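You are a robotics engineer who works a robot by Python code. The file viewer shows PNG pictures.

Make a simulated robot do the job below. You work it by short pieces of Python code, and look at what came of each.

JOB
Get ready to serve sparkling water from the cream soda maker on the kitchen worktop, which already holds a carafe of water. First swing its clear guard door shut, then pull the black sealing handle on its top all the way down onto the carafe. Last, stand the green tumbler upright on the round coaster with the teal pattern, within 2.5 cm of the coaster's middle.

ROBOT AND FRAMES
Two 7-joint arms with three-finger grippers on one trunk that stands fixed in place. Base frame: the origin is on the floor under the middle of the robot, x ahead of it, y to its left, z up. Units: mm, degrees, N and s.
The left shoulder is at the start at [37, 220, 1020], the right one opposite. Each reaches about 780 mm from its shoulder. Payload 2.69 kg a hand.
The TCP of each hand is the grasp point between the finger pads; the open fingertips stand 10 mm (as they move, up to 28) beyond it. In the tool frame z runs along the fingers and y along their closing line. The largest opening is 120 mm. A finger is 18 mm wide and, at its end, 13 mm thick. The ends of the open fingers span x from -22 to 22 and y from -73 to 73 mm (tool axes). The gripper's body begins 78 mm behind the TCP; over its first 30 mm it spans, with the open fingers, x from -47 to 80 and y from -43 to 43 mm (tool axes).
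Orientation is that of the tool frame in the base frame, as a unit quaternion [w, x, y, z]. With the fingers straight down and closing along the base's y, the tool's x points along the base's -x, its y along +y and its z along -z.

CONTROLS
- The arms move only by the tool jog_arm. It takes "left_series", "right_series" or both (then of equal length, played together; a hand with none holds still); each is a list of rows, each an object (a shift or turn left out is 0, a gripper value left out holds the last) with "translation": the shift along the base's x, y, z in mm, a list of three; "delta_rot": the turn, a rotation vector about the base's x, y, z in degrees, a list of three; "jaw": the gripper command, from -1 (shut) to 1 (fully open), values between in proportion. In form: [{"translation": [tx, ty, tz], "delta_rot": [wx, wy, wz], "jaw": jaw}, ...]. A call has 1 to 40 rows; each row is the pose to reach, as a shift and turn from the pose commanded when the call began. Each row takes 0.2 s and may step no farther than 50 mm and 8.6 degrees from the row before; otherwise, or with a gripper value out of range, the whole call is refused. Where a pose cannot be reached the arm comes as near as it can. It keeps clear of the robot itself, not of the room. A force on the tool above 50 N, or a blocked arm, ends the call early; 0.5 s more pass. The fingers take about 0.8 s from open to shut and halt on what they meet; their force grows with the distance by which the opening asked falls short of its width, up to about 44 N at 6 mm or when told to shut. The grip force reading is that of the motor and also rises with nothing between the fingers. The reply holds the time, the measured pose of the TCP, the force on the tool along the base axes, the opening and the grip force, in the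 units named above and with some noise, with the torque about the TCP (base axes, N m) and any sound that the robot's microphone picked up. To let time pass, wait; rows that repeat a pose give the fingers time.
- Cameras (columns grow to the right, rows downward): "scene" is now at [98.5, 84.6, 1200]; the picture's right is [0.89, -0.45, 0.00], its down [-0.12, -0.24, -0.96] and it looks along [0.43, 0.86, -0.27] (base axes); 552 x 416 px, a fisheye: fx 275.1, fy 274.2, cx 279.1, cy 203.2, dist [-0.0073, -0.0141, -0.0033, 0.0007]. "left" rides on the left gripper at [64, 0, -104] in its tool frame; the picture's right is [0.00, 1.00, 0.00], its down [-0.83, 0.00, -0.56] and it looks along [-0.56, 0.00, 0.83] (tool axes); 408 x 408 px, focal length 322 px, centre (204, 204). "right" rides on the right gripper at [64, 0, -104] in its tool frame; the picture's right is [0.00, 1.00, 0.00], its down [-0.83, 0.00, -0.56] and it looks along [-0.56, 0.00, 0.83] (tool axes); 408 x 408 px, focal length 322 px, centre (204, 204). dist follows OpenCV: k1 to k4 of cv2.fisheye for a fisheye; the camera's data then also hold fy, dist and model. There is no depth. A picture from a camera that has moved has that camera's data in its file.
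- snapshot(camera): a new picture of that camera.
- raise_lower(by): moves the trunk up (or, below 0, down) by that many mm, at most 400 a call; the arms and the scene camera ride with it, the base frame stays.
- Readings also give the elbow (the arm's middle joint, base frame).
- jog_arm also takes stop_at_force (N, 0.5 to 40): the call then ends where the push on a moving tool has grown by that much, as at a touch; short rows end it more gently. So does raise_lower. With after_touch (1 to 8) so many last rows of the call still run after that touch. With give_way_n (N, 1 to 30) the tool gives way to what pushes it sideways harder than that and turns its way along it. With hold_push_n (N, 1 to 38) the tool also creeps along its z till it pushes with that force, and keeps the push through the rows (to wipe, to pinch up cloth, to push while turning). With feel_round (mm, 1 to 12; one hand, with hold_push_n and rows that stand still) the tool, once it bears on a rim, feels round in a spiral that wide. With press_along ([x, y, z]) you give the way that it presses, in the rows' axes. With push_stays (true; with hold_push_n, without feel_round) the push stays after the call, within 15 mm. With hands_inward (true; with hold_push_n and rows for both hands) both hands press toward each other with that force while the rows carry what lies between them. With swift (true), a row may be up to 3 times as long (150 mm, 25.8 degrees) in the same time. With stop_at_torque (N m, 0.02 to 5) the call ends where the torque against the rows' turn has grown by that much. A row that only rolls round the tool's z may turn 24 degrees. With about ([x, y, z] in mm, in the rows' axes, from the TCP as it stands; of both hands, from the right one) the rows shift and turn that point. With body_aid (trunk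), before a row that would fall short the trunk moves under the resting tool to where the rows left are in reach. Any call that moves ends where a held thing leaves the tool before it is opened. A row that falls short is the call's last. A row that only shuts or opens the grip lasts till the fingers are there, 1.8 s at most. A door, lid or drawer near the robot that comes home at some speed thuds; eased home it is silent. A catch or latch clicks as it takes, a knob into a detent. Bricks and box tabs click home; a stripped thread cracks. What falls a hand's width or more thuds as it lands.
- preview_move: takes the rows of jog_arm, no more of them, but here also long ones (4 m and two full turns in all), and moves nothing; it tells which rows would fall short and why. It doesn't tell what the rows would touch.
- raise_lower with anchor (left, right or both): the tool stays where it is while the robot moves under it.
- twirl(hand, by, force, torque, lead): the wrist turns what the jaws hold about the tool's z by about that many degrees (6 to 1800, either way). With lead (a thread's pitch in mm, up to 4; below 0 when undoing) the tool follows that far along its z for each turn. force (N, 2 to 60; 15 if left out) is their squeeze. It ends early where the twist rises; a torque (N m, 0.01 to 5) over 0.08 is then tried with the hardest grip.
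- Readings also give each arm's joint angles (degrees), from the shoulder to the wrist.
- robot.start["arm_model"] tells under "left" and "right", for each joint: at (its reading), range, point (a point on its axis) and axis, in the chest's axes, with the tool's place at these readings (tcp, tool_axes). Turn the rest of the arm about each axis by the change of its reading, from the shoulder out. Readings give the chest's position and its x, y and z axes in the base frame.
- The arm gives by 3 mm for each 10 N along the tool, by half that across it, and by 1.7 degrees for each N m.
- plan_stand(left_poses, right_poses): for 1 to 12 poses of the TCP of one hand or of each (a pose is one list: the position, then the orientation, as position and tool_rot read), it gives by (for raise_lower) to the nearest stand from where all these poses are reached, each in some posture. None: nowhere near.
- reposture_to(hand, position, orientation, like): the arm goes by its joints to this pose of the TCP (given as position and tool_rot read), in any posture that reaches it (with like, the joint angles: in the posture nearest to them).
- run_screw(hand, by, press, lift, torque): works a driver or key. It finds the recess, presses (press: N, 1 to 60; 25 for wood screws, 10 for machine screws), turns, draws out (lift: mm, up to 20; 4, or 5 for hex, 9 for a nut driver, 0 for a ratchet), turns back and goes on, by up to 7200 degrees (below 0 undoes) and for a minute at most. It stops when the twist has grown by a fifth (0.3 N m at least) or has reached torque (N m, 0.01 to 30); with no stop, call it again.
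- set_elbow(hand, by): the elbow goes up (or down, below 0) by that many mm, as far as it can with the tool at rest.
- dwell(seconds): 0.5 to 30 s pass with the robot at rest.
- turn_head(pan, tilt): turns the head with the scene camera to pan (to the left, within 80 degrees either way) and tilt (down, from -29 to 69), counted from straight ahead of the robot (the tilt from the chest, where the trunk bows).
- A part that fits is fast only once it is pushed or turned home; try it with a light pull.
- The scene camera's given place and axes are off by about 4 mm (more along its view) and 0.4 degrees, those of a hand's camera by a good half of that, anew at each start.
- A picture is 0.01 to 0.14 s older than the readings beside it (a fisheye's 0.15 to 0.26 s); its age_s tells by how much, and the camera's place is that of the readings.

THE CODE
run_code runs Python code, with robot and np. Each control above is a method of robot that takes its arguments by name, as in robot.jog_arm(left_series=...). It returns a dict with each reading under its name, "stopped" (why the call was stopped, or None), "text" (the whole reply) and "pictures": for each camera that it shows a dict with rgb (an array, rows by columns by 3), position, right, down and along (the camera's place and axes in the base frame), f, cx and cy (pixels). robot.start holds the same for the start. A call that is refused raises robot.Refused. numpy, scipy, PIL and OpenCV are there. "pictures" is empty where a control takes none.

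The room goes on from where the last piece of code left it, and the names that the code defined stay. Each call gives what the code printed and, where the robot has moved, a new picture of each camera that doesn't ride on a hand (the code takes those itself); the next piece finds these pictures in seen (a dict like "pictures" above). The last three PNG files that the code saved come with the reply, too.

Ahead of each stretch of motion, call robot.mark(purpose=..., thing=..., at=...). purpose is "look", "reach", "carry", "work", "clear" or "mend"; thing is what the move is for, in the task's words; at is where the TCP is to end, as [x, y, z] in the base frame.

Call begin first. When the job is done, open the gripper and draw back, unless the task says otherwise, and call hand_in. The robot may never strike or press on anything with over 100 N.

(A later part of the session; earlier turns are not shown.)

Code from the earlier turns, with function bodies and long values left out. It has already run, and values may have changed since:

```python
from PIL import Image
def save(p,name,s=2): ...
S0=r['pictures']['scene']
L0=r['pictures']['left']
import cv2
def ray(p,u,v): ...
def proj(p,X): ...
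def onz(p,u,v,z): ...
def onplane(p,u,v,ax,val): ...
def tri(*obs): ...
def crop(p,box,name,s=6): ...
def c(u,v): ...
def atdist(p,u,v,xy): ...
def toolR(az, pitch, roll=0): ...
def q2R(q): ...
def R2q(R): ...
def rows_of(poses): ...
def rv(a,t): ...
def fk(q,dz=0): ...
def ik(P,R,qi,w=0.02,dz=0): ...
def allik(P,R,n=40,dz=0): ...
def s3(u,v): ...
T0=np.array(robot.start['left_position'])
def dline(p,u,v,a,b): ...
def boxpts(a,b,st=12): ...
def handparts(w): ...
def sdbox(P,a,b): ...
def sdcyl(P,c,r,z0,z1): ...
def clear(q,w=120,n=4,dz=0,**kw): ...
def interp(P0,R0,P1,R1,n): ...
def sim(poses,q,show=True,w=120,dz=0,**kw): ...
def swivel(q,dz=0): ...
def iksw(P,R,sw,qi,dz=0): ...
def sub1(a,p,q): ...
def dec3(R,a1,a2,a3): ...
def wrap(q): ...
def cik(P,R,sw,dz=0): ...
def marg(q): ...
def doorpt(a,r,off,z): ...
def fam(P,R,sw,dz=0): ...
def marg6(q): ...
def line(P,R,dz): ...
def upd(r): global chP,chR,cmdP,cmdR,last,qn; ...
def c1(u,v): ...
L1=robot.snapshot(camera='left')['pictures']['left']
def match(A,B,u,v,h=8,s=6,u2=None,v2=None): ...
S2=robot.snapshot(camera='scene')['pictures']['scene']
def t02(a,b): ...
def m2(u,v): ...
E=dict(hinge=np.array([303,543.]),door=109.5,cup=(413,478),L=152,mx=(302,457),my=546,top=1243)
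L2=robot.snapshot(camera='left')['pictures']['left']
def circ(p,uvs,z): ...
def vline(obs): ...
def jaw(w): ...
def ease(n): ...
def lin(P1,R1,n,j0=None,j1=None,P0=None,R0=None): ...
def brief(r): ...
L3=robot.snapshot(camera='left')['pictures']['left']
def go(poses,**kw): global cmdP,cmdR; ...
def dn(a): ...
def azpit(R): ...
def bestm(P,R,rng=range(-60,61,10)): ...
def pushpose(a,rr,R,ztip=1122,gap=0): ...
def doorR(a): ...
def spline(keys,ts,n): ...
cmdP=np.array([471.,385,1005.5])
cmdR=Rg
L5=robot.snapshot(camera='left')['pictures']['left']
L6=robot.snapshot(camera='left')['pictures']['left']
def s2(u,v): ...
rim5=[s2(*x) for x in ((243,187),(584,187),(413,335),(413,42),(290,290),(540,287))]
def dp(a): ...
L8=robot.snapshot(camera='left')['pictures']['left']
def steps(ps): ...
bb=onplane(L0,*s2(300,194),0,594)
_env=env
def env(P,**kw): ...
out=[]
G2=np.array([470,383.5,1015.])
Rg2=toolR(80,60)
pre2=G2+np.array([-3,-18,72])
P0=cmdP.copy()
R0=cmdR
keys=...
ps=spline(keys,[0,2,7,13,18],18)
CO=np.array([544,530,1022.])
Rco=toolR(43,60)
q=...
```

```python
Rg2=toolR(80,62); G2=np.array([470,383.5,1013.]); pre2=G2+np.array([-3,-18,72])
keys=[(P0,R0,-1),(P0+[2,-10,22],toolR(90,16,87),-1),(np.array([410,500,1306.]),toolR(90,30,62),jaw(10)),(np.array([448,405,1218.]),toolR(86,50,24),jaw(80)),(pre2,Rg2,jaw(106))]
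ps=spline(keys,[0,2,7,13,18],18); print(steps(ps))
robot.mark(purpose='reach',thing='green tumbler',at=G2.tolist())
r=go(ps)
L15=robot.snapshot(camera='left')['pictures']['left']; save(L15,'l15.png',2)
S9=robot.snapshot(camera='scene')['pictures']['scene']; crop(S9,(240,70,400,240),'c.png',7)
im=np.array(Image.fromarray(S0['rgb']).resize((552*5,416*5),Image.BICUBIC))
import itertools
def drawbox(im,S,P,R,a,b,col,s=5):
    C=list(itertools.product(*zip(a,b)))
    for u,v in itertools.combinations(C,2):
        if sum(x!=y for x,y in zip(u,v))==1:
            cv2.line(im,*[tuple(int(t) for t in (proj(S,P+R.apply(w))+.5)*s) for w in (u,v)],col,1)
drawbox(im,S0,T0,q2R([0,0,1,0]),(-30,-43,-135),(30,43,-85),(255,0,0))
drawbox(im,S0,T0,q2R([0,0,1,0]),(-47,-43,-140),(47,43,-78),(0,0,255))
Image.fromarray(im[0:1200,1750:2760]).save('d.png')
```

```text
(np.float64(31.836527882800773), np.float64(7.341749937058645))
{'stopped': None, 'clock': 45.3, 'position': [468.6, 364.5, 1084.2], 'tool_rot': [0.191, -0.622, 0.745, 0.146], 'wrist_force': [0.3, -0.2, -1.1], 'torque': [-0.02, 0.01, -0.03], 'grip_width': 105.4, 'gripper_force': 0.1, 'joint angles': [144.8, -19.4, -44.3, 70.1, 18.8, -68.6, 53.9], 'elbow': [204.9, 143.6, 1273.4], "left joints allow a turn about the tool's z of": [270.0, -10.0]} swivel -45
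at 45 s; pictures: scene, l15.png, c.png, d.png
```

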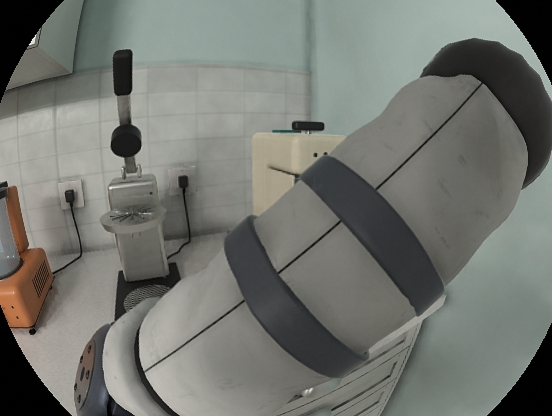

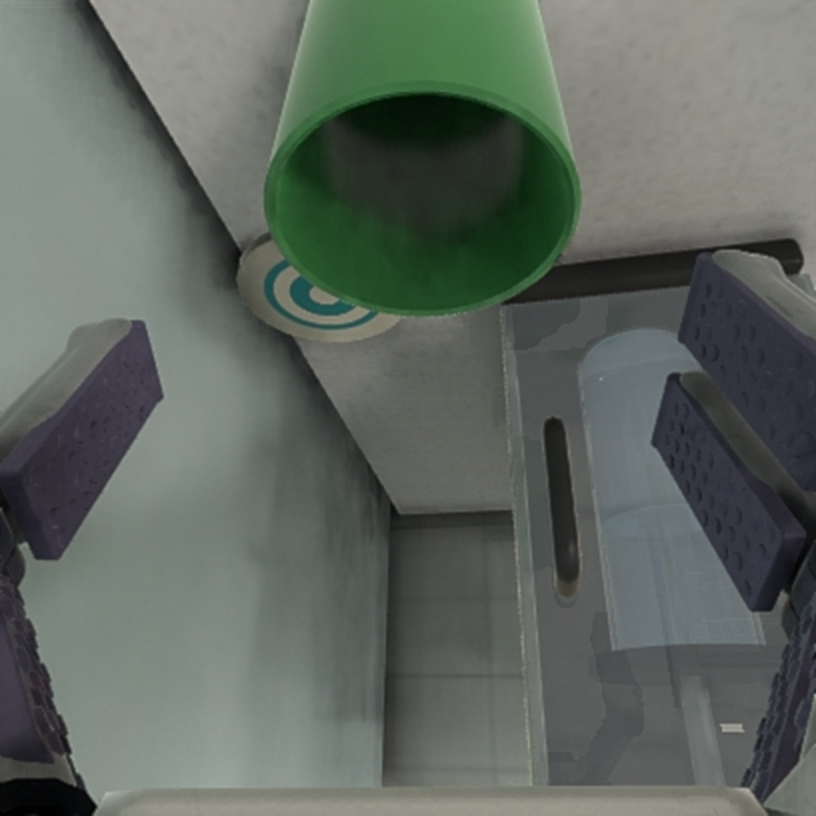

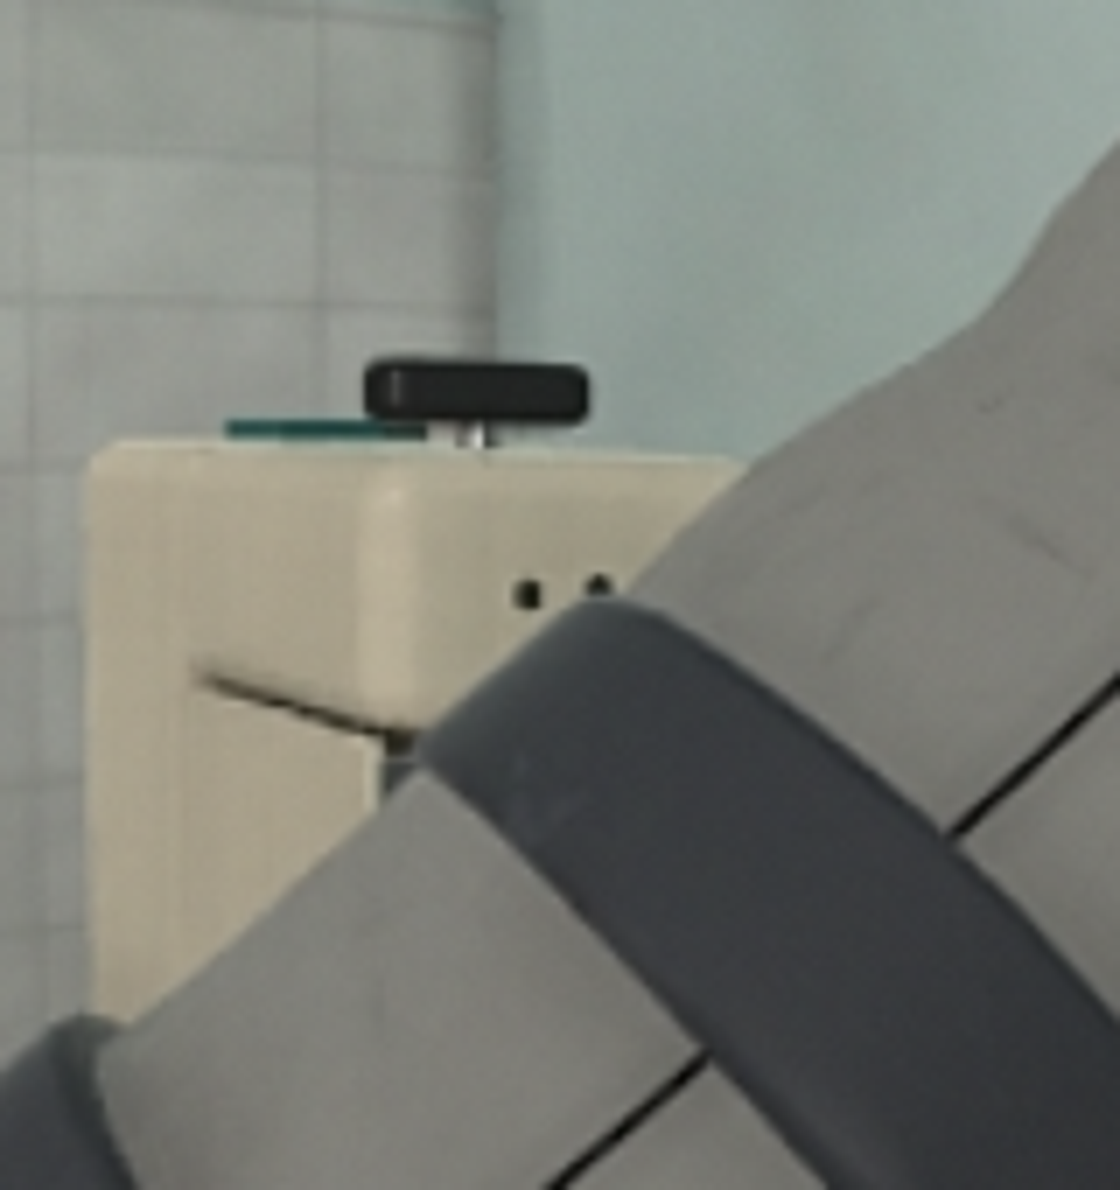

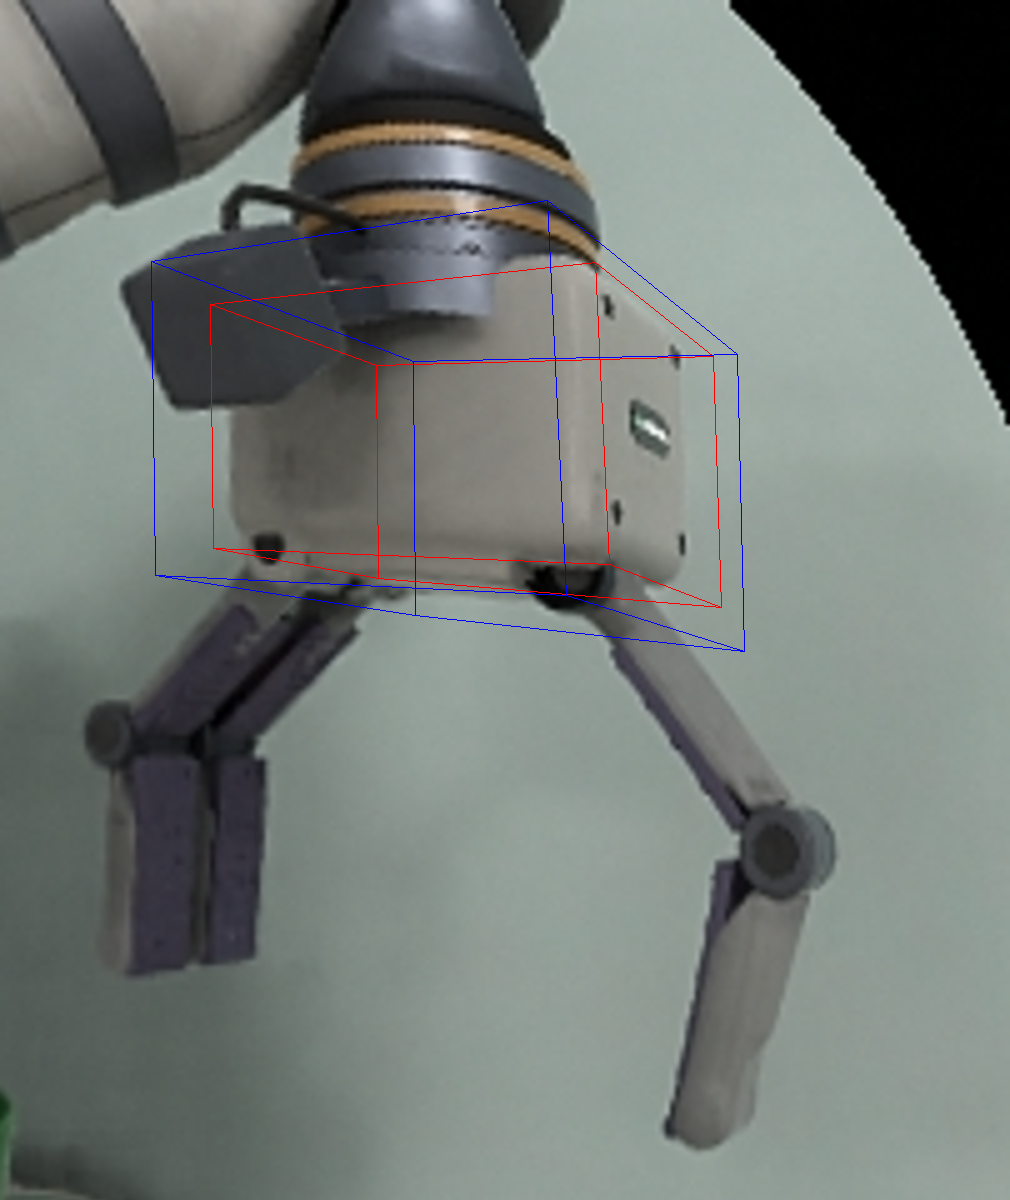

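```python
rim15=[s2(*x) for x in ((264,197),(581,197),(423,316),(423,80),(305,278),(540,278))]
for z in (1024,1026,1028): print(z,circ(L15,rim15,z),circ(L5,rim5,z))
print('coaster',tri((L2,*s3(210,400)),(L3,*s2(58,347)),(L5,*s2(312,357)),(L15,*s2(324,294))))
cc=circ(L15,rim15,1026)[0]; assert np.linalg.norm(cc-G2[:2])<6
G2=np.array([cc[0]+1.2,cc[1]+2,1013.])
ps=lin(G2,Rg2,5,jaw(106),jaw(102))+[(G2,Rg2,jaw(68))]
r=go(ps)
L16=robot.snapshot(camera='left')['pictures']['left']; save(L16,'l16.png',2)
```

```text
1024 (array([469.3, 384.3]), np.float64(40.1), 0.12) (array([469.6, 384. ]), np.float64(40.1), 0.17)
1026 (array([468.9, 382.3]), np.float64(39.5), 0.12) (array([469.4, 382.6]), np.float64(39.5), 0.17)
1028 (array([468.5, 380.3]), np.float64(38.8), 0.12) (array([469.2, 381.2]), np.float64(38.9), 0.17)
coaster (array([551.5, 533.4, 920.5]), [1.1, 0.8, 0.2, 1.0])
{'stopped': None, 'clock': 48.5, 'position': [470.3, 382.0, 1008.3], 'tool_rot': [0.191, -0.621, 0.746, 0.146], 'wrist_force': [0.0, -0.6, -0.1], 'torque': [-0.02, 0.01, 0.01], 'grip_width': 74.8, 'gripper_force': 42.5, 'joint angles': [142.9, -13.7, -32.8, 77.9, 7.8, -54.3, 62.2], 'elbow': [212.8, 164.3, 1266.2], "left joints allow a turn about the tool's z of": [270.0, -50.0]} swivel -32
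at 49 s; pictures: scene, l16.png
```

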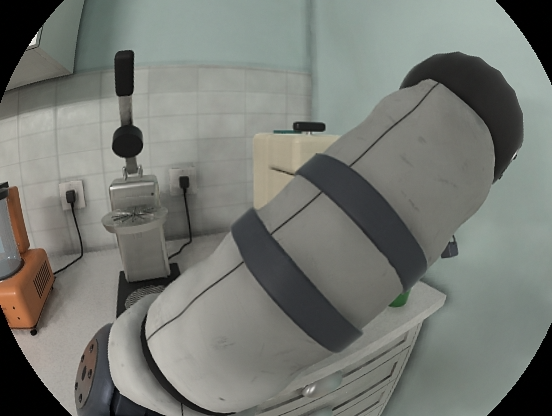

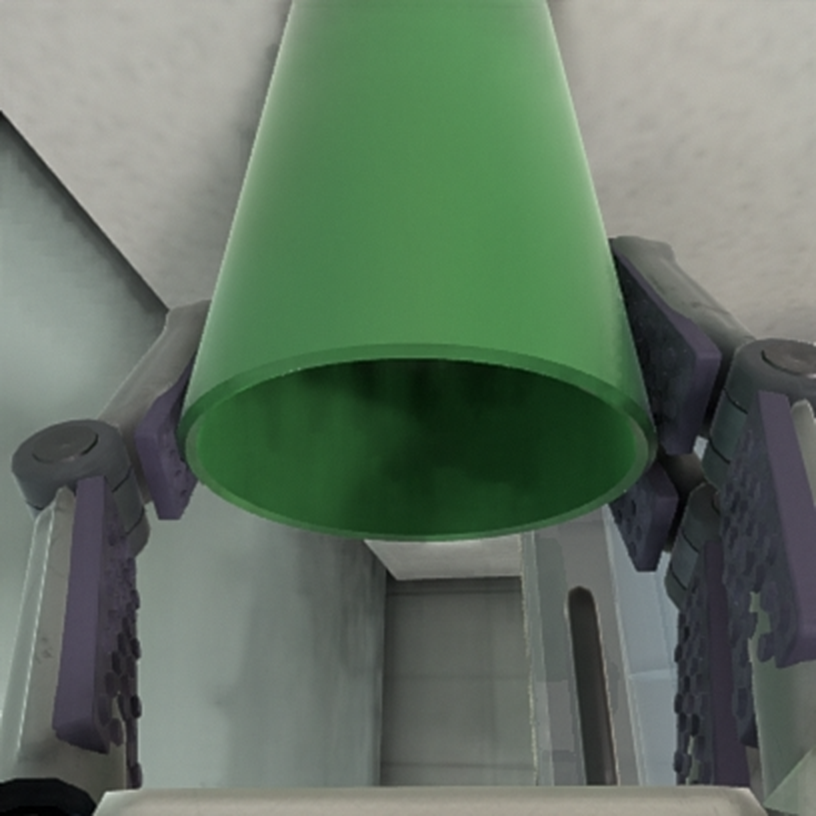

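```python
rim16=[s2(*x) for x in ((180,437),(657,440),(418,541),(418,343),(260,512),(580,512))]
print(circ(L16,rim16,1026), last['chest position'])
_hp=handparts
def handparts(w):
    h=_hp(w); h['body']=boxpts((-32,-43,-140),(32,43,-80)); return h
cmdP=(cmdP+np.array(last['left_position']))/2; P0=cmdP.copy()
Rco=toolR(40,62); CO=np.array([545,530,1014.]); HO=CO+[-1,-1,14]
keys=[(P0,Rg2,0),(P0+[1,3,24],toolR(78,62),0),(np.array([512,452,1040.]),toolR(54,62),0),(HO+[-4,-6,3],toolR(41,62),0),(HO,Rco,0)]
ps=[(p[0],p[1],None) for p in spline(keys,[0,2,7,12,14],14)]; print(steps(ps))
t=robot.preview_move(left_series=rows_of(ps+[(CO,Rco),(CO+[-18,-25,55],Rco)]))['text']; print(t); assert t.startswith('every')
q=qn.copy(); mn=99
for p in ps: q,e=sim([p],q,w=76,cup=None); mn=min(mn,clear(q,w=76,cup=None)[0][0])
assert mn>=12
robot.mark(purpose='carry',thing='green tumbler onto the teal coaster',at=CO.tolist())
r=go(ps)
L17=robot.snapshot(camera='left')['pictures']['left']; save(L17,'l17.png',2)
S10=robot.snapshot(camera='scene')['pictures']['scene']; crop(S10,(290,150,450,320),'c.png',6)
```

```text
(array([469.3, 388.4]), np.float64(41.5), 0.82) [-20.8, -0.3, 1078.7]
(np.float64(19.631501463071768), np.float64(5.9312432432432285))
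every row is in reach
[ 470.5  384.  1025.9] [144. -13. -33.  75.   7. -58.  61.] 0.0 [ 211.  169. 1271.] [(74, 'fing', 'dhandle'), (80, 'fing', 'top'), (81, 'knuck', 'wall')]
[ 471.2  386.1 1034.7] [144. -13. -33.  75.   6. -59.  60.] 0.0 [ 209.  172. 1275.] [(71, 'fing', 'dhandle'), (80, 'knuck', 'wall'), (82, 'fing', 'wall')]
[ 474.9  392.4 1036.6] [145. -11. -33.  74.   6. -57.  57.] 0.0 [ 208.  178. 1278.] [(63, 'fing', 'dhandle'), (77, 'knuck', 'wall'), (78, 'fing', 'wall')]
[ 483.   404.5 1038.1] [145.  -8. -32.  73.   5. -55.  52.] 0.0 [ 208.  192. 1280.] [(47, 'fing', 'dhandle'), (66, 'knuck', 'dhandle'), (70, 'fing', 'wall')]
[ 493.3  420.1 1039.2] [145.  -4. -30.  72.   3. -53.  45.] 0.0 [ 208.  211. 1281.] [(32, 'fing', 'dhandle'), (45, 'knuck', 'dhandle'), (59, 'fing', 'wall')]
[ 503.6  436.8 1039.8] [145.  -0. -29.  69.   2. -52.  39.] 0.0 [ 210.  232. 1279.] [(28, 'knuck', 'dhandle'), (31, 'fing', 'dhandle'), (50, 'fing', 'wall')]
[ 512.  452. 1040.] [144.   3. -28.  66.   1. -51.  33.] 0.0 [ 211.  251. 1276.] [(24, 'knuck', 'dhandle'), (30, 'fing', 'dhandle'), (42, 'fing', 'wall')]
[ 518.7  467.4 1039.3] [143.   7. -27.  62.   0. -51.  29.] 0.0 [ 213.  268. 1270.] [(20, 'knuck', 'dhandle'), (25, 'fing', 'dhandle'), (37, 'fing', 'wall')]
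[ 525.3  484.7 1037.6] [142.  11. -26.  58.  -0. -52.  24.] 0.0 [ 216.  286. 1261.] [(13, 'knuck', 'dhandle'), (20, 'fing', 'dhandle'), (30, 'body', 'dhandle')]
[ 531.3  501.3 1035.3] [140.  14. -25.  53.  -1. -53.  20.] 0.0 [ 219.  304. 1251.] [(16, 'body', 'dhandle'), (19, 'knuck', 'dhandle'), (23, 'knuck', 'door')]
[ 536.4  514.9 1033. ] [138.  17. -23.  48.  -1. -54.  16.] 0.0 [ 222.  317. 1239.] [(14, 'body', 'dhandle'), (16, 'knuck', 'door'), (17, 'knuck', 'mach')]
[ 540.  523. 1031.] [136.  19. -22.  44.  -1. -56.  14.] 0.0 [ 225.  325. 1230.] [(16, 'body', 'dhandle'), (17, 'knuck', 'mach'), (19, 'fing', 'wall')]
[ 542.4  527.1 1029.4] [135.  20. -22.  42.  -1. -57.  13.] 0.0 [ 227.  330. 1224.] [(17, 'body', 'dhandle'), (17, 'fing', 'wall'), (19, 'knuck', 'mach')]
[ 544.  529. 1028.] [134.  21. -22.  41.  -1. -57.  13.] 0.0 [ 228.  332. 1220.] [(16, 'fing', 'wall'), (18, 'body', 'dhandle'), (21, 'body', 'door')]
{'stopped': None, 'clock': 51.6, 'position': [544.1, 528.1, 1029.1], 'tool_rot': [0.231, -0.33, 0.912, 0.075], 'wrist_force': [0.8, 0.3, -0.6], 'torque': [0.01, 0.02, 0.0], 'grip_width': 74.8, 'gripper_force': 42.9, 'joint angles': [134.8, 20.8, -20.9, 41.8, -0.7, -56.1, 12.2], 'elbow': [225.3, 332.3, 1223.3], "left joints allow a turn about the tool's z of": [200.0, -170.0]} swivel -4
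at 52 s; pictures: scene, l17.png, c.png
```

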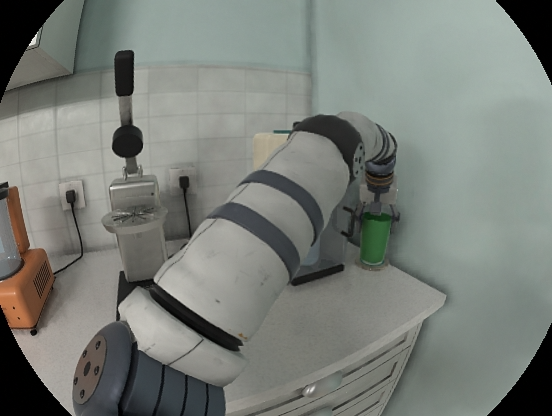

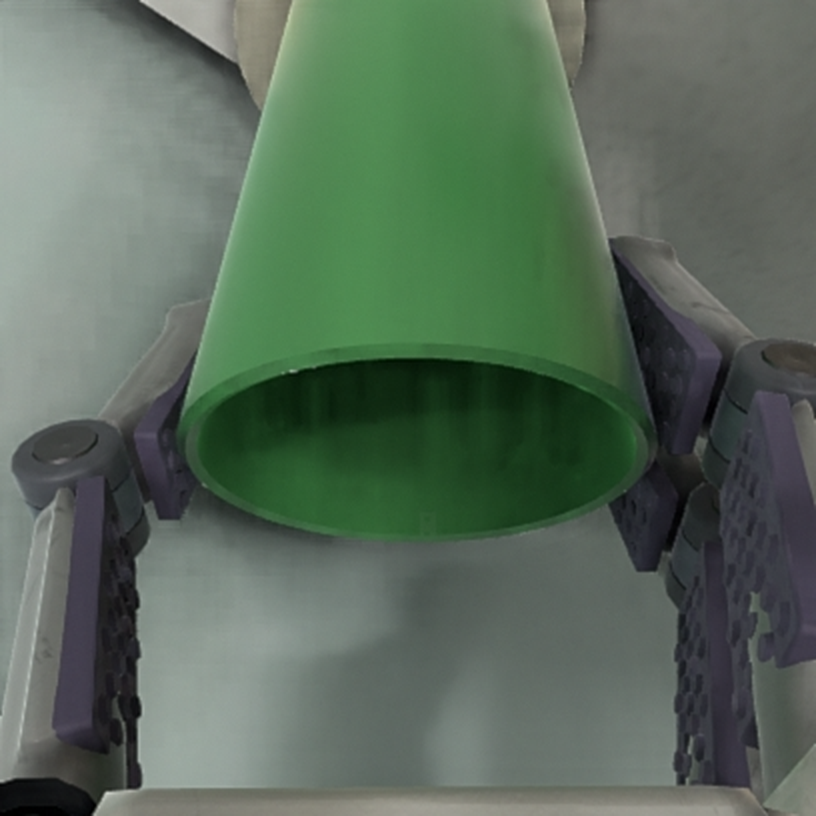

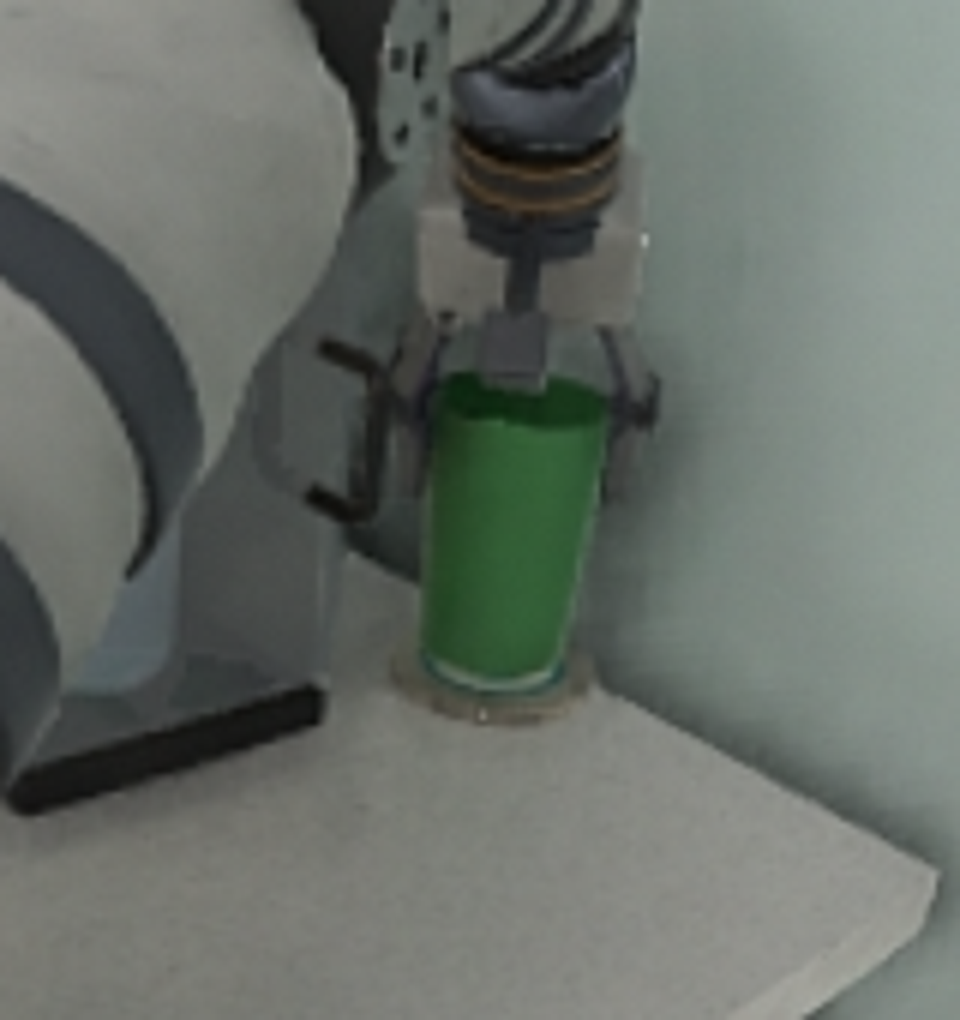

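```python
Pa=cmdP.copy()
r=go([(Pa+[1,1,-d],Rco,None) for d in (4,8,11,13,14.5,16,17.5,19,20.5)],stop_at_force=3)
L18=robot.snapshot(camera='left')['pictures']['left']; save(L18,'l18.png',2)
S11=robot.snapshot(camera='scene')['pictures']['scene']; crop(S11,(290,150,450,320),'c.png',6)
```

```text
{'stopped': "stopped in row 7 (left hand): the force on the tool changed by as much as was asked; the commanded pose now lies on the row's line, as far along as the tool got", 'clock': 53.6, 'position': [545.5, 529.1, 1021.3], 'tool_rot': [0.232, -0.33, 0.912, 0.075], 'wrist_force': [-0.6, 0.5, -0.8], 'torque': [0.05, 0.0, 0.01], 'grip_width': 74.8, 'gripper_force': 42.7, 'joint angles': [134.3, 21.0, -20.8, 42.6, -0.7, -54.8, 12.2], 'elbow': [227.2, 334.7, 1222.8], "left joints allow a turn about the tool's z of": [200.0, -170.0]} swivel -4
stopped in row 7 (left hand) the force on the tool changed by as much as was asked; the commanded pose now lies on the row's line, as far along as the tool got
at 54 s; pictures: scene, l18.png, c.png
```

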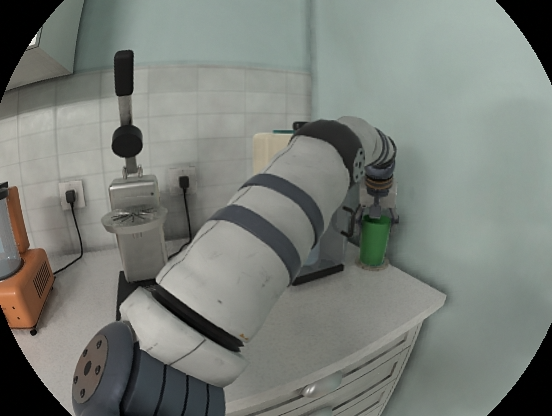

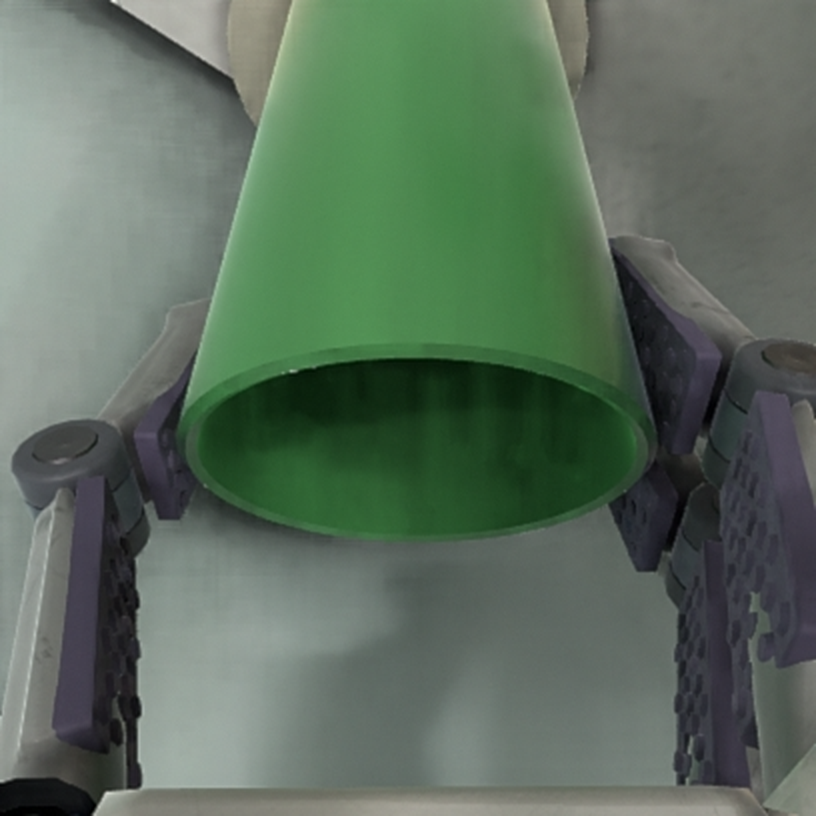

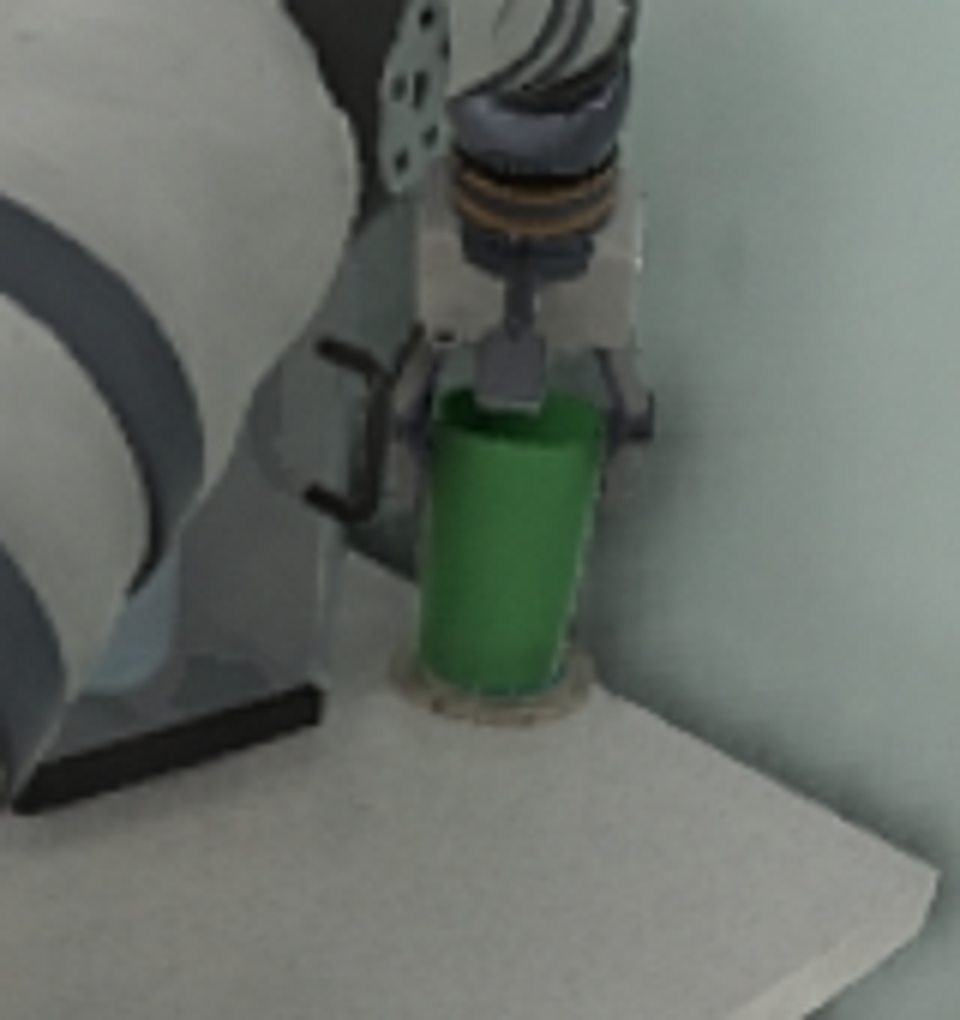

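```python
for z in (1032,1034,1036,1038,1040,1042): print(z,circ(L18,rim16,z))
for z in (1026,1028,1030): print('at grip',z,circ(L16,rim16,z))
rim4=[s2(*x) for x in ((166,418),(670,418),(418,567),(418,280),(250,525),(586,525))]
for z in (1024,1026,1028): print('first grip',z,circ(L3,rim4,z))
a=onz(L2,*s3(290,310),920.5); print('coaster edge',a,atdist(L2,*s3(300,300),a[:2]))
r=robot.dwell(seconds=0.5); upd(r); brief(r)
Pa=cmdP.copy(); zc=Rco.apply([0,0,1])
END=np.array([470,350,1130.])
keys=[(Pa,Rco,jaw(89)),(Pa+[-9,-7.5,26],Rco,jaw(89)),(Pa+[-20,-18,56],Rco,jaw(89)),(np.array([508,455,1112.]),toolR(50,62),jaw(92)),(END,toolR(72,64),1)]
ps=spline(keys,[0,2,4,8,13],13); print(steps(ps)); print(robot.preview_move(left_series=rows_of(ps))['text'])
q=qn.copy()
for p in ps: q,e=sim([p],q,w=(p[2]+1)*60,cup=None)
```

```text
1032 (array([555.1, 540.8]), np.float64(45.8), 1.06)
1034 (array([551.4, 537.7]), np.float64(43.9), 1.02)
1036 (array([547.7, 534.6]), np.float64(42.1), 0.98)
1038 (array([544. , 531.5]), np.float64(40.2), 0.93)
1040 (array([540.2, 528.4]), np.float64(38.4), 0.89)
1042 (array([536.5, 525.3]), np.float64(36.5), 0.85)
at grip 1026 (array([469.3, 388.4]), np.float64(41.5), 0.82)
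at grip 1028 (array([468.4, 383.8]), np.float64(39.7), 0.79)
at grip 1030 (array([467.5, 379.1]), np.float64(37.9), 0.75)
first grip 1024 (array([409.2, 479. ]), np.float64(41.4), 0.74)
first grip 1026 (array([408.7, 475.9]), np.float64(40.0), 0.71)
first grip 1028 (array([408.2, 472.9]), np.float64(38.6), 0.69)
coaster edge [513.  508.4 920.5] [511.7 509.4 914.3]
{'stopped': None, 'clock': 54.1, 'position': [544.0, 530.9, 1026.8], 'tool_rot': [0.235, -0.327, 0.912, 0.072], 'wrist_force': [-0.5, -0.7, -1.0], 'mean force': [0.03, 0.03, -0.8], 'torque': [0.0, 0.0, 0.01], 'grip_width': 74.8, 'gripper_force': 42.8, 'joint angles': [135.2, 21.3, -20.6, 42.7, -0.7, -55.0, 11.5], 'elbow': [223.5, 337.2, 1223.6]} swivel -4
(np.float64(25.770434362494804), np.float64(5.309044540657236))
every row is in reach
[ 539.7  527.5 1039.3] [136.  20. -22.  41.  -1. -58.  13.] 0.0 [ 224.  331. 1227.] [(12, 'knuck', 'mach'), (16, 'fing', 'wall'), (16, 'knuck', 'door')]
[ 535.   523.4 1052.8] [138.  20. -22.  43.  -2. -59.  13.] 0.0 [ 219.  327. 1237.] [(7, 'knuck', 'mach'), (10, 'knuck', 'door'), (14, 'fing', 'mach')]
[ 529.4  518.9 1068.7] [140.  19. -23.  44.  -2. -60.  13.] 0.0 [ 213.  324. 1247.] [(2, 'knuck', 'mach'), (4, 'knuck', 'door'), (9, 'fing', 'mach')]
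[ 524.   512.9 1082.8] [142.  18. -23.  45.  -2. -61.  13.] 0.0 [ 207.  319. 1256.] [(2, 'knuck', 'door'), (3, 'knuck', 'mach'), (6, 'fing', 'door')]
[ 519.8  502.9 1092.2] [144.  16. -24.  48.  -2. -61.  15.] 0.0 [ 203.  310. 1266.] [(5, 'knuck', 'door'), (8, 'knuck', 'mach'), (11, 'fing', 'door')]
[ 516.2  488.8 1100.1] [146.  13. -25.  50.  -2. -62.  18.] 0.0 [ 200.  297. 1274.] [(14, 'knuck', 'door'), (16, 'knuck', 'mach'), (17, 'fing', 'dhandle')]
[ 512.5  472.2 1106.6] [147.  10. -26.  53.  -2. -62.  23.] 0.0 [ 198.  281. 1282.] [(14, 'fing', 'dhandle'), (22, 'knuck', 'door'), (25, 'knuck', 'mach')]
[ 508.  455. 1112.] [148.   6. -27.  55.  -1. -63.  28.] 0.0 [ 196.  265. 1288.] [(17, 'fing', 'dhandle'), (35, 'fing', 'door'), (36, 'knuck', 'door')]
[ 502.3  437.1 1116.8] [149.   3. -28.  57.  -0. -64.  32.] 0.0 [ 193.  248. 1294.] [(25, 'fing', 'dhandle'), (43, 'fing', 'door'), (45, 'fing', 'wall')]
[ 495.5  417.6 1121.1] [150.  -1. -28.  59.   0. -66.  37.] 0.0 [ 190.  230. 1297.] [(37, 'fing', 'dhandle'), (48, 'fing', 'wall'), (54, 'knuck', 'wall')]
[ 487.8  396.5 1124.9] [151.  -4. -29.  61.   1. -68.  43.] 0.0 [ 188.  213. 1299.] [(52, 'fing', 'wall'), (56, 'fing', 'dhandle'), (56, 'knuck', 'wall')]
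[ 479.3  374.  1127.9] [151.  -8. -30.  61.   3. -71.  49.] 0.0 [ 186.  195. 1300.] [(57, 'fing', 'wall'), (60, 'knuck', 'wall'), (81, 'fing', 'dhandle')]
[ 470.  350. 1130.] [151. -11. -30.  62.   4. -75.  55.] 0.0 [ 184.  178. 1299.] [(64, 'fing', 'wall'), (64, 'knuck', 'wall'), (98, 'body', 'wall')]
at 54 s; pictures: scene
```

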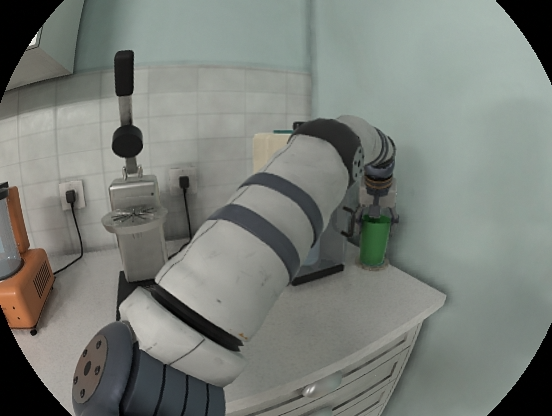

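```python
Pa=cmdP.copy(); cmdR=Rco
r=go([(Pa+[1,0,-d],Rco,None) for d in (3.5,7,9.5,11,11,11)])
S12=robot.snapshot(camera='scene')['pictures']['scene']; crop(S12,(320,180,430,290),'c.png',9)
```

```text
{'stopped': None, 'clock': 55.8, 'position': [544.6, 529.5, 1016.1], 'tool_rot': [0.235, -0.328, 0.912, 0.072], 'wrist_force': [0.9, 0.1, 3.2], 'mean force': [1.07, 0.5, 2.65], 'torque': [0.03, 0.06, -0.01], 'grip_width': 74.8, 'gripper_force': 43.0, 'joint angles': [134.6, 21.3, -20.4, 44.0, -0.6, -53.2, 11.6], 'elbow': [221.7, 336.6, 1222.5], "left joints allow a turn about the tool's z of": [200.0, -180.0]} swivel -4
at 56 s; pictures: scene, c.png
```

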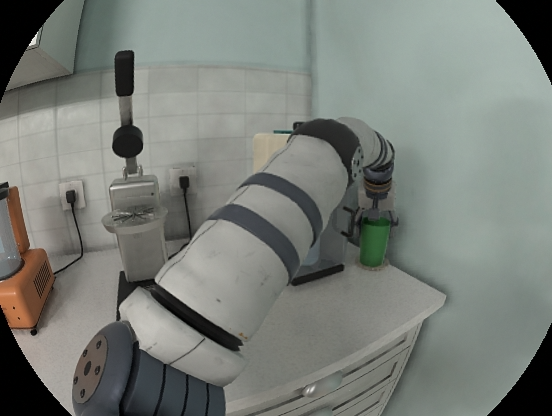

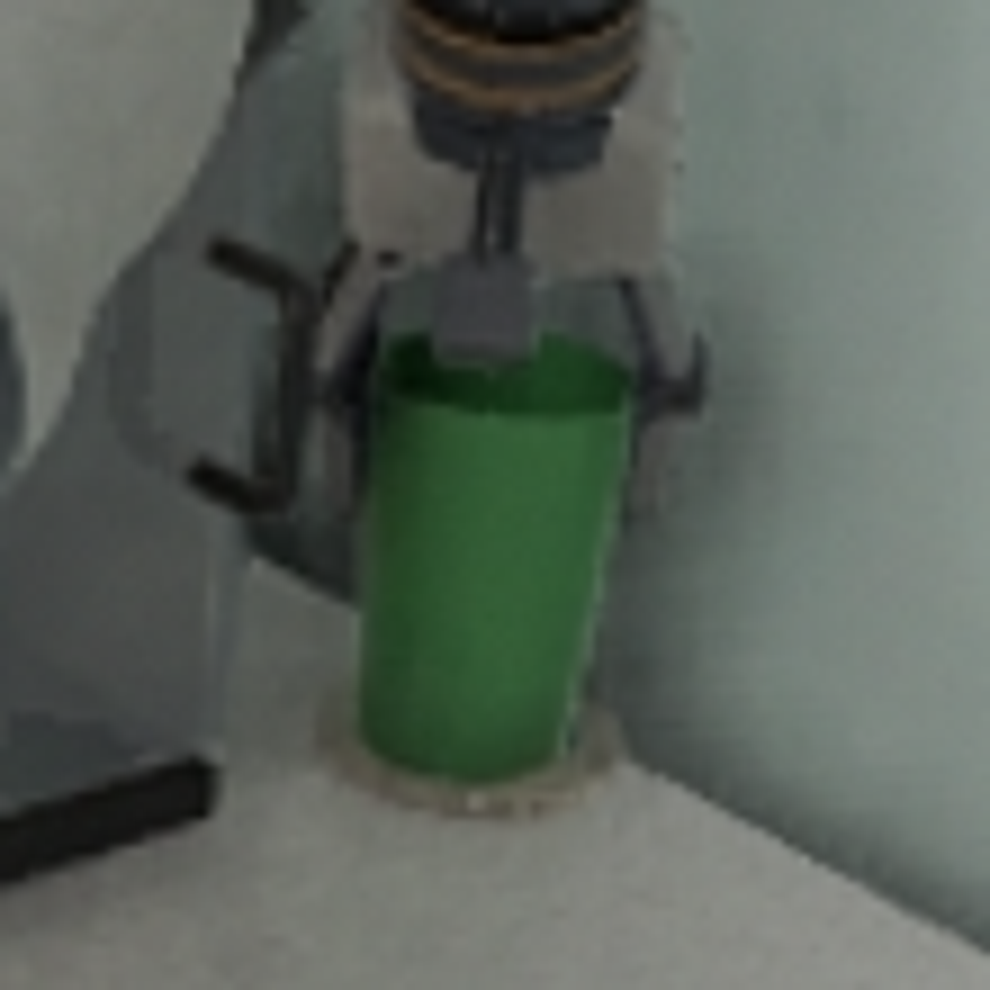

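```python
Pa=cmdP.copy(); END=np.array([470,340,1115.])
keys=[(Pa,Rco,jaw(90)),(Pa+[-4,-3.5,26],Rco,jaw(90)),(Pa+[-9,-11,60],Rco,jaw(90)),(np.array([522,455,1104.]),toolR(50,62),jaw(92)),(END,toolR(76,66),1)]
ps=[(Pa,Rco,jaw(90))]+spline(keys,[0,2,4,8,14],14); print(steps(ps)); t=robot.preview_move(left_series=rows_of(ps))['text']; print(t); assert t.startswith('every')
q=qn.copy(); mn=99
for p in ps: q,e=sim([p],q,w=(p[2]+1)*60,cup=None); mn=min(mn,clear(q,w=(p[2]+1)*60,cup=None)[0][0])
assert mn>=8
robot.mark(purpose='clear',thing='green tumbler',at=END.tolist())
r=go(ps)
L19=robot.snapshot(camera='left')['pictures']['left']; save(L19,'l19.png',3)
S13=robot.snapshot(camera='scene')['pictures']['scene']; save(S13,'s.png',2)
```

```text
(np.float64(23.546689855987584), np.float64(5.366600081948042))
every row is in reach
[ 545.   530.9 1015.8] [133.  21. -21.  42.  -1. -55.  13.] 0.0 [ 229.  333. 1217.] [(11, 'fing', 'wall'), (14, 'body', 'dhandle'), (17, 'knuck', 'mach')]
[ 543.1  529.6 1027.9] [134.  21. -21.  41.  -1. -57.  13.] 0.0 [ 227.  332. 1221.] [(13, 'fing', 'wall'), (15, 'knuck', 'mach'), (17, 'body', 'dhandle')]
[ 541.   527.4 1041.8] [135.  20. -21.  40.  -1. -59.  13.] 0.0 [ 225.  331. 1226.] [(13, 'knuck', 'mach'), (15, 'fing', 'wall'), (17, 'knuck', 'door')]
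[ 538.7  524.5 1059.9] [136.  20. -22.  38.  -1. -62.  13.] 0.0 [ 223.  330. 1230.] [(10, 'knuck', 'mach'), (13, 'knuck', 'door'), (17, 'fing', 'wall')]
[ 536.   519.9 1075.8] [137.  20. -22.  37.  -1. -64.  13.] 0.0 [ 220.  327. 1235.] [(8, 'knuck', 'mach'), (10, 'knuck', 'door'), (15, 'fing', 'mach')]
[ 533.1  509.8 1085.5] [139.  18. -23.  39.  -2. -64.  15.] 0.0 [ 217.  319. 1245.] [(8, 'knuck', 'door'), (11, 'knuck', 'mach'), (15, 'fing', 'door')]
[ 530.   493.3 1093.6] [142.  15. -24.  43.  -2. -64.  19.] 0.0 [ 214.  304. 1256.] [(20, 'knuck', 'door'), (22, 'knuck', 'mach'), (24, 'fing', 'wall')]
[ 526.4  473.9 1099.8] [143.  11. -25.  47.  -1. -64.  24.] 0.0 [ 211.  287. 1267.] [(25, 'fing', 'dhandle'), (25, 'fing', 'wall'), (27, 'knuck', 'dhandle')]
[ 522.  455. 1104.] [145.   7. -26.  50.  -1. -64.  29.] 0.0 [ 208.  269. 1275.] [(28, 'fing', 'dhandle'), (28, 'fing', 'wall'), (37, 'knuck', 'wall')]
[ 516.4  437.3 1106.9] [146.   4. -27.  53.  -1. -65.  33.] 0.0 [ 205.  253. 1281.] [(31, 'fing', 'wall'), (32, 'fing', 'dhandle'), (38, 'knuck', 'wall')]
[ 509.4  419.  1109.5] [147.   1. -28.  56.   0. -66.  38.] 0.0 [ 203.  236. 1286.] [(35, 'fing', 'wall'), (37, 'fing', 'dhandle'), (41, 'knuck', 'wall')]
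[ 501.2  400.1 1111.8] [148.  -2. -28.  58.   1. -68.  43.] 0.0 [ 200.  220. 1289.] [(40, 'fing', 'wall'), (44, 'knuck', 'wall'), (47, 'fing', 'dhandle')]
[ 491.8  380.7 1113.5] [149.  -6. -29.  59.   2. -70.  48.] 0.0 [ 197.  205. 1292.] [(46, 'fing', 'wall'), (49, 'knuck', 'wall'), (68, 'fing', 'dhandle')]
[ 481.3  360.6 1114.6] [149.  -9. -29.  60.   4. -73.  54.] 0.0 [ 194.  190. 1293.] [(54, 'fing', 'wall'), (55, 'knuck', 'wall'), (87, 'body', 'wall')]
[ 470.  340. 1115.] [150. -11. -30.  61.   5. -77.  59.] 0.0 [ 190.  176. 1293.] [(62, 'knuck', 'wall'), (63, 'fing', 'wall'), (96, 'body', 'wall')]
{'stopped': None, 'clock': 59.8, 'position': [471.0, 340.9, 1112.5], 'tool_rot': [0.175, -0.599, 0.773, 0.114], 'wrist_force': [0.4, 0.3, 0.0], 'torque': [-0.02, 0.03, 0.0], 'grip_width': 120.0, 'gripper_force': 0.0, 'joint angles': [151.3, -11.9, -29.1, 64.8, 5.9, -73.1, 58.9], 'elbow': [185.1, 171.4, 1301.7], "left joints allow a turn about the tool's z of": [260.0, -100.0]} swivel -29
at 60 s; pictures: scene, l19.png, s.png
```

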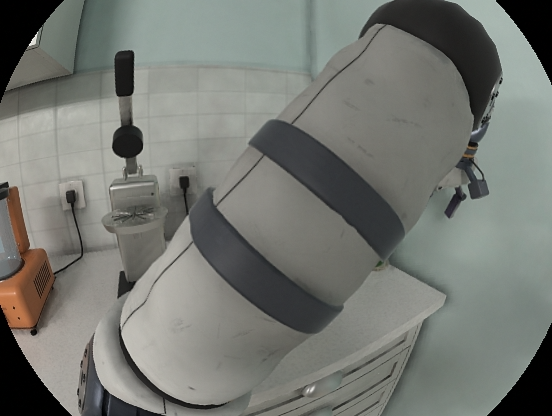

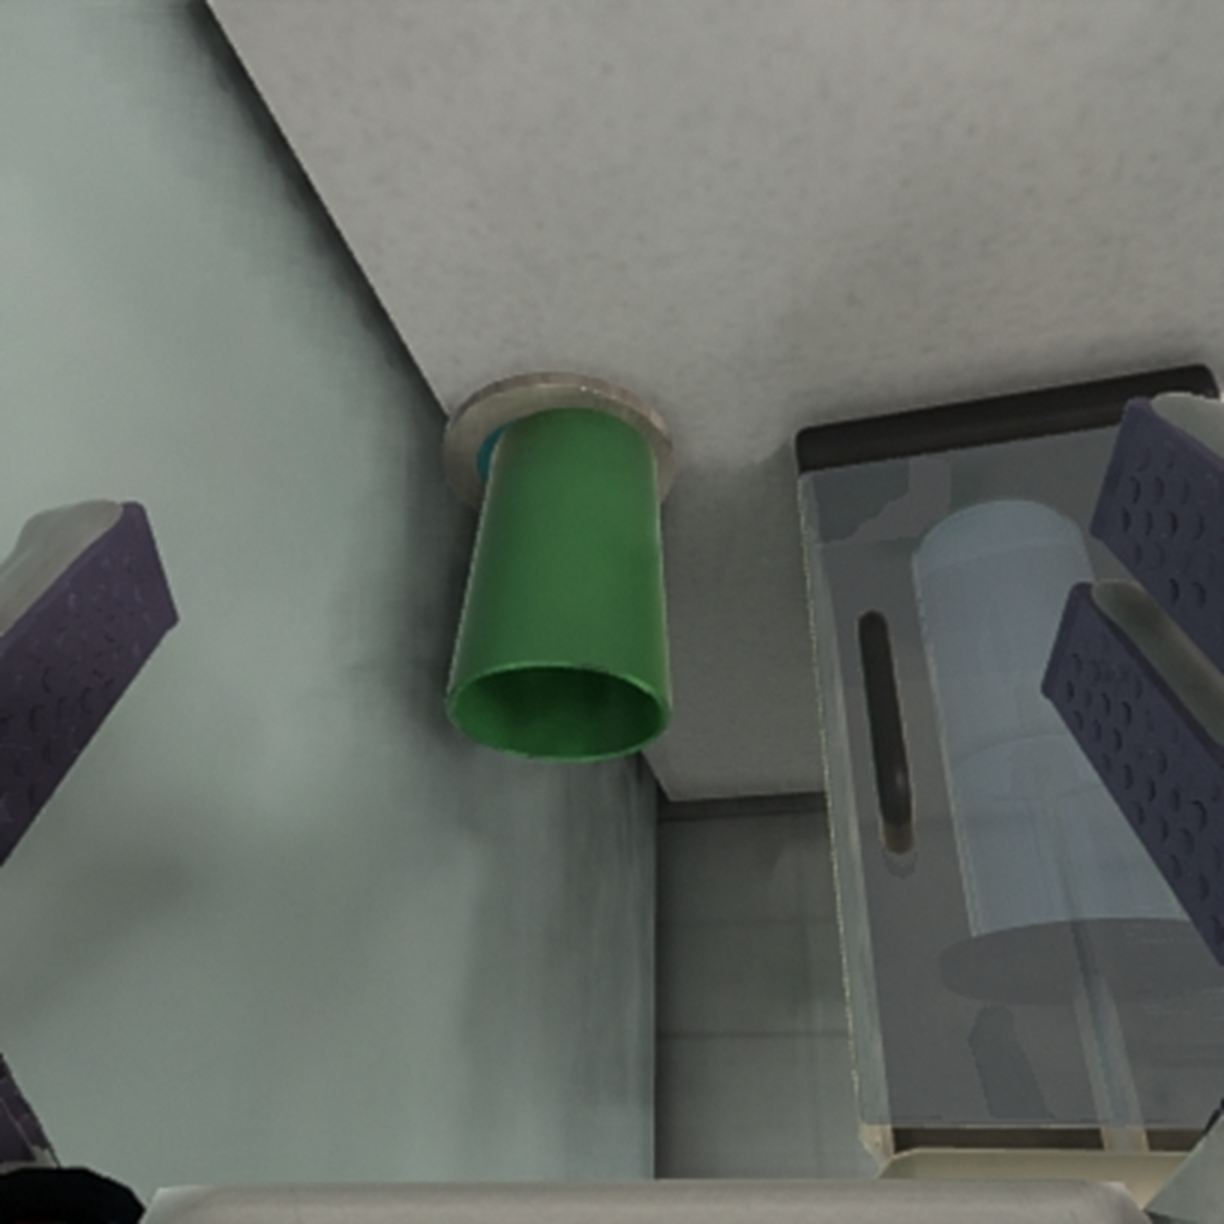

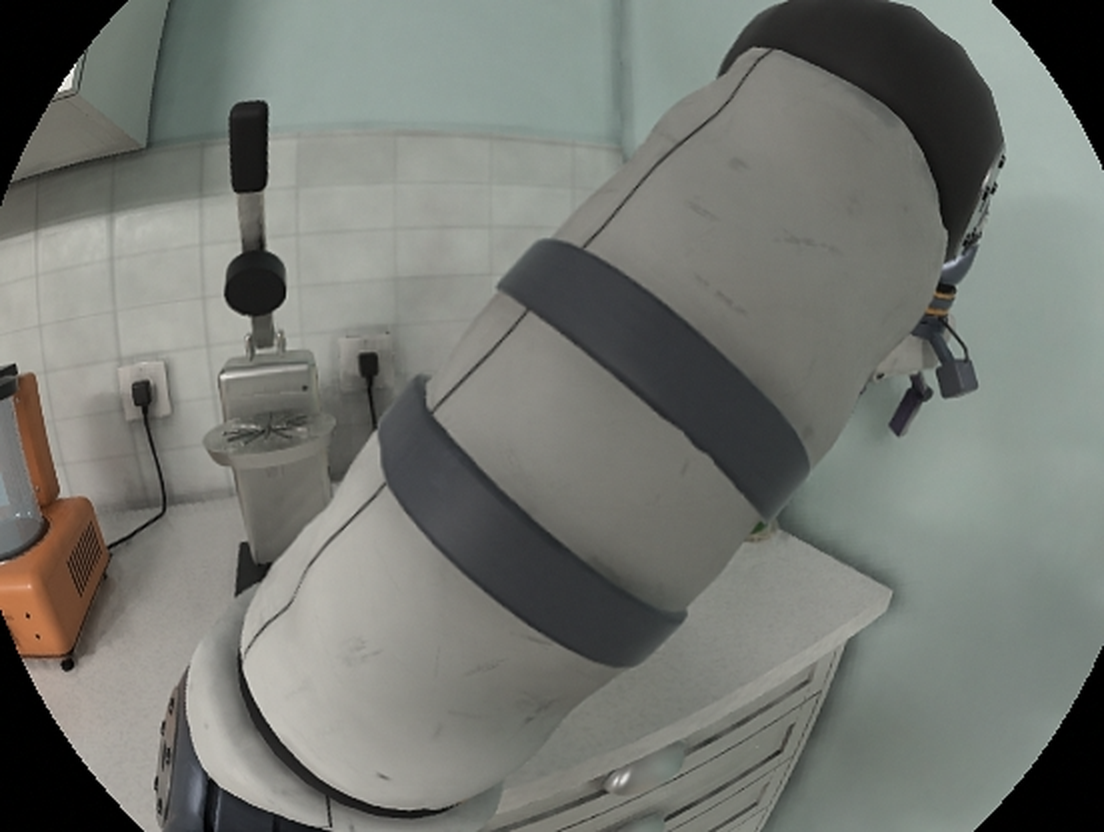

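```python
rim19=[s3(*x) for x in ((447,706),(671,713),(560,762),(555,662),(490,748),(632,750))]
co19=[s3(*x) for x in ((444,455),(480,403),(555,387),(630,408),(675,468),(470,505))]
for z in (1031,1033,1035): print(z,circ(L19,rim19,z))
a=circ(L19,co19,920.5); b=circ(L19,rim19,1033); print(a,np.linalg.norm(a[0]-b[0]))
print('foot',circ(L19,[s3(*x) for x in ((503,432),(535,413),(575,408),(620,418),(648,440))],922))
print('door handle',tri((L19,*s3(898,785)),(L8,*s2(282,105))),tri((L15,*s2(568,573)),(L8,*s2(282,105))))
```

```text
1031 (array([546.9, 537.1]), np.float64(39.4), 0.77)
1033 (array([545.5, 533.2]), np.float64(38.9), 0.76)
1035 (array([544.1, 529.4]), np.float64(38.4), 0.75)
(array([551.7, 532.3]), np.float64(47.2), 0.27) 6.298409781365029
foot (array([544.2, 529.9]), np.float64(33.8), 0.14)
door handle (array([ 435.5,  502.3, 1079.2]), [0.1, 0.1]) (array([ 434.6,  492.7, 1087.9]), [1.2, 1.2])
at 60 s; pictures: none, as the robot has not moved
```

Request:
hand_in()

```text
Handed in.
```

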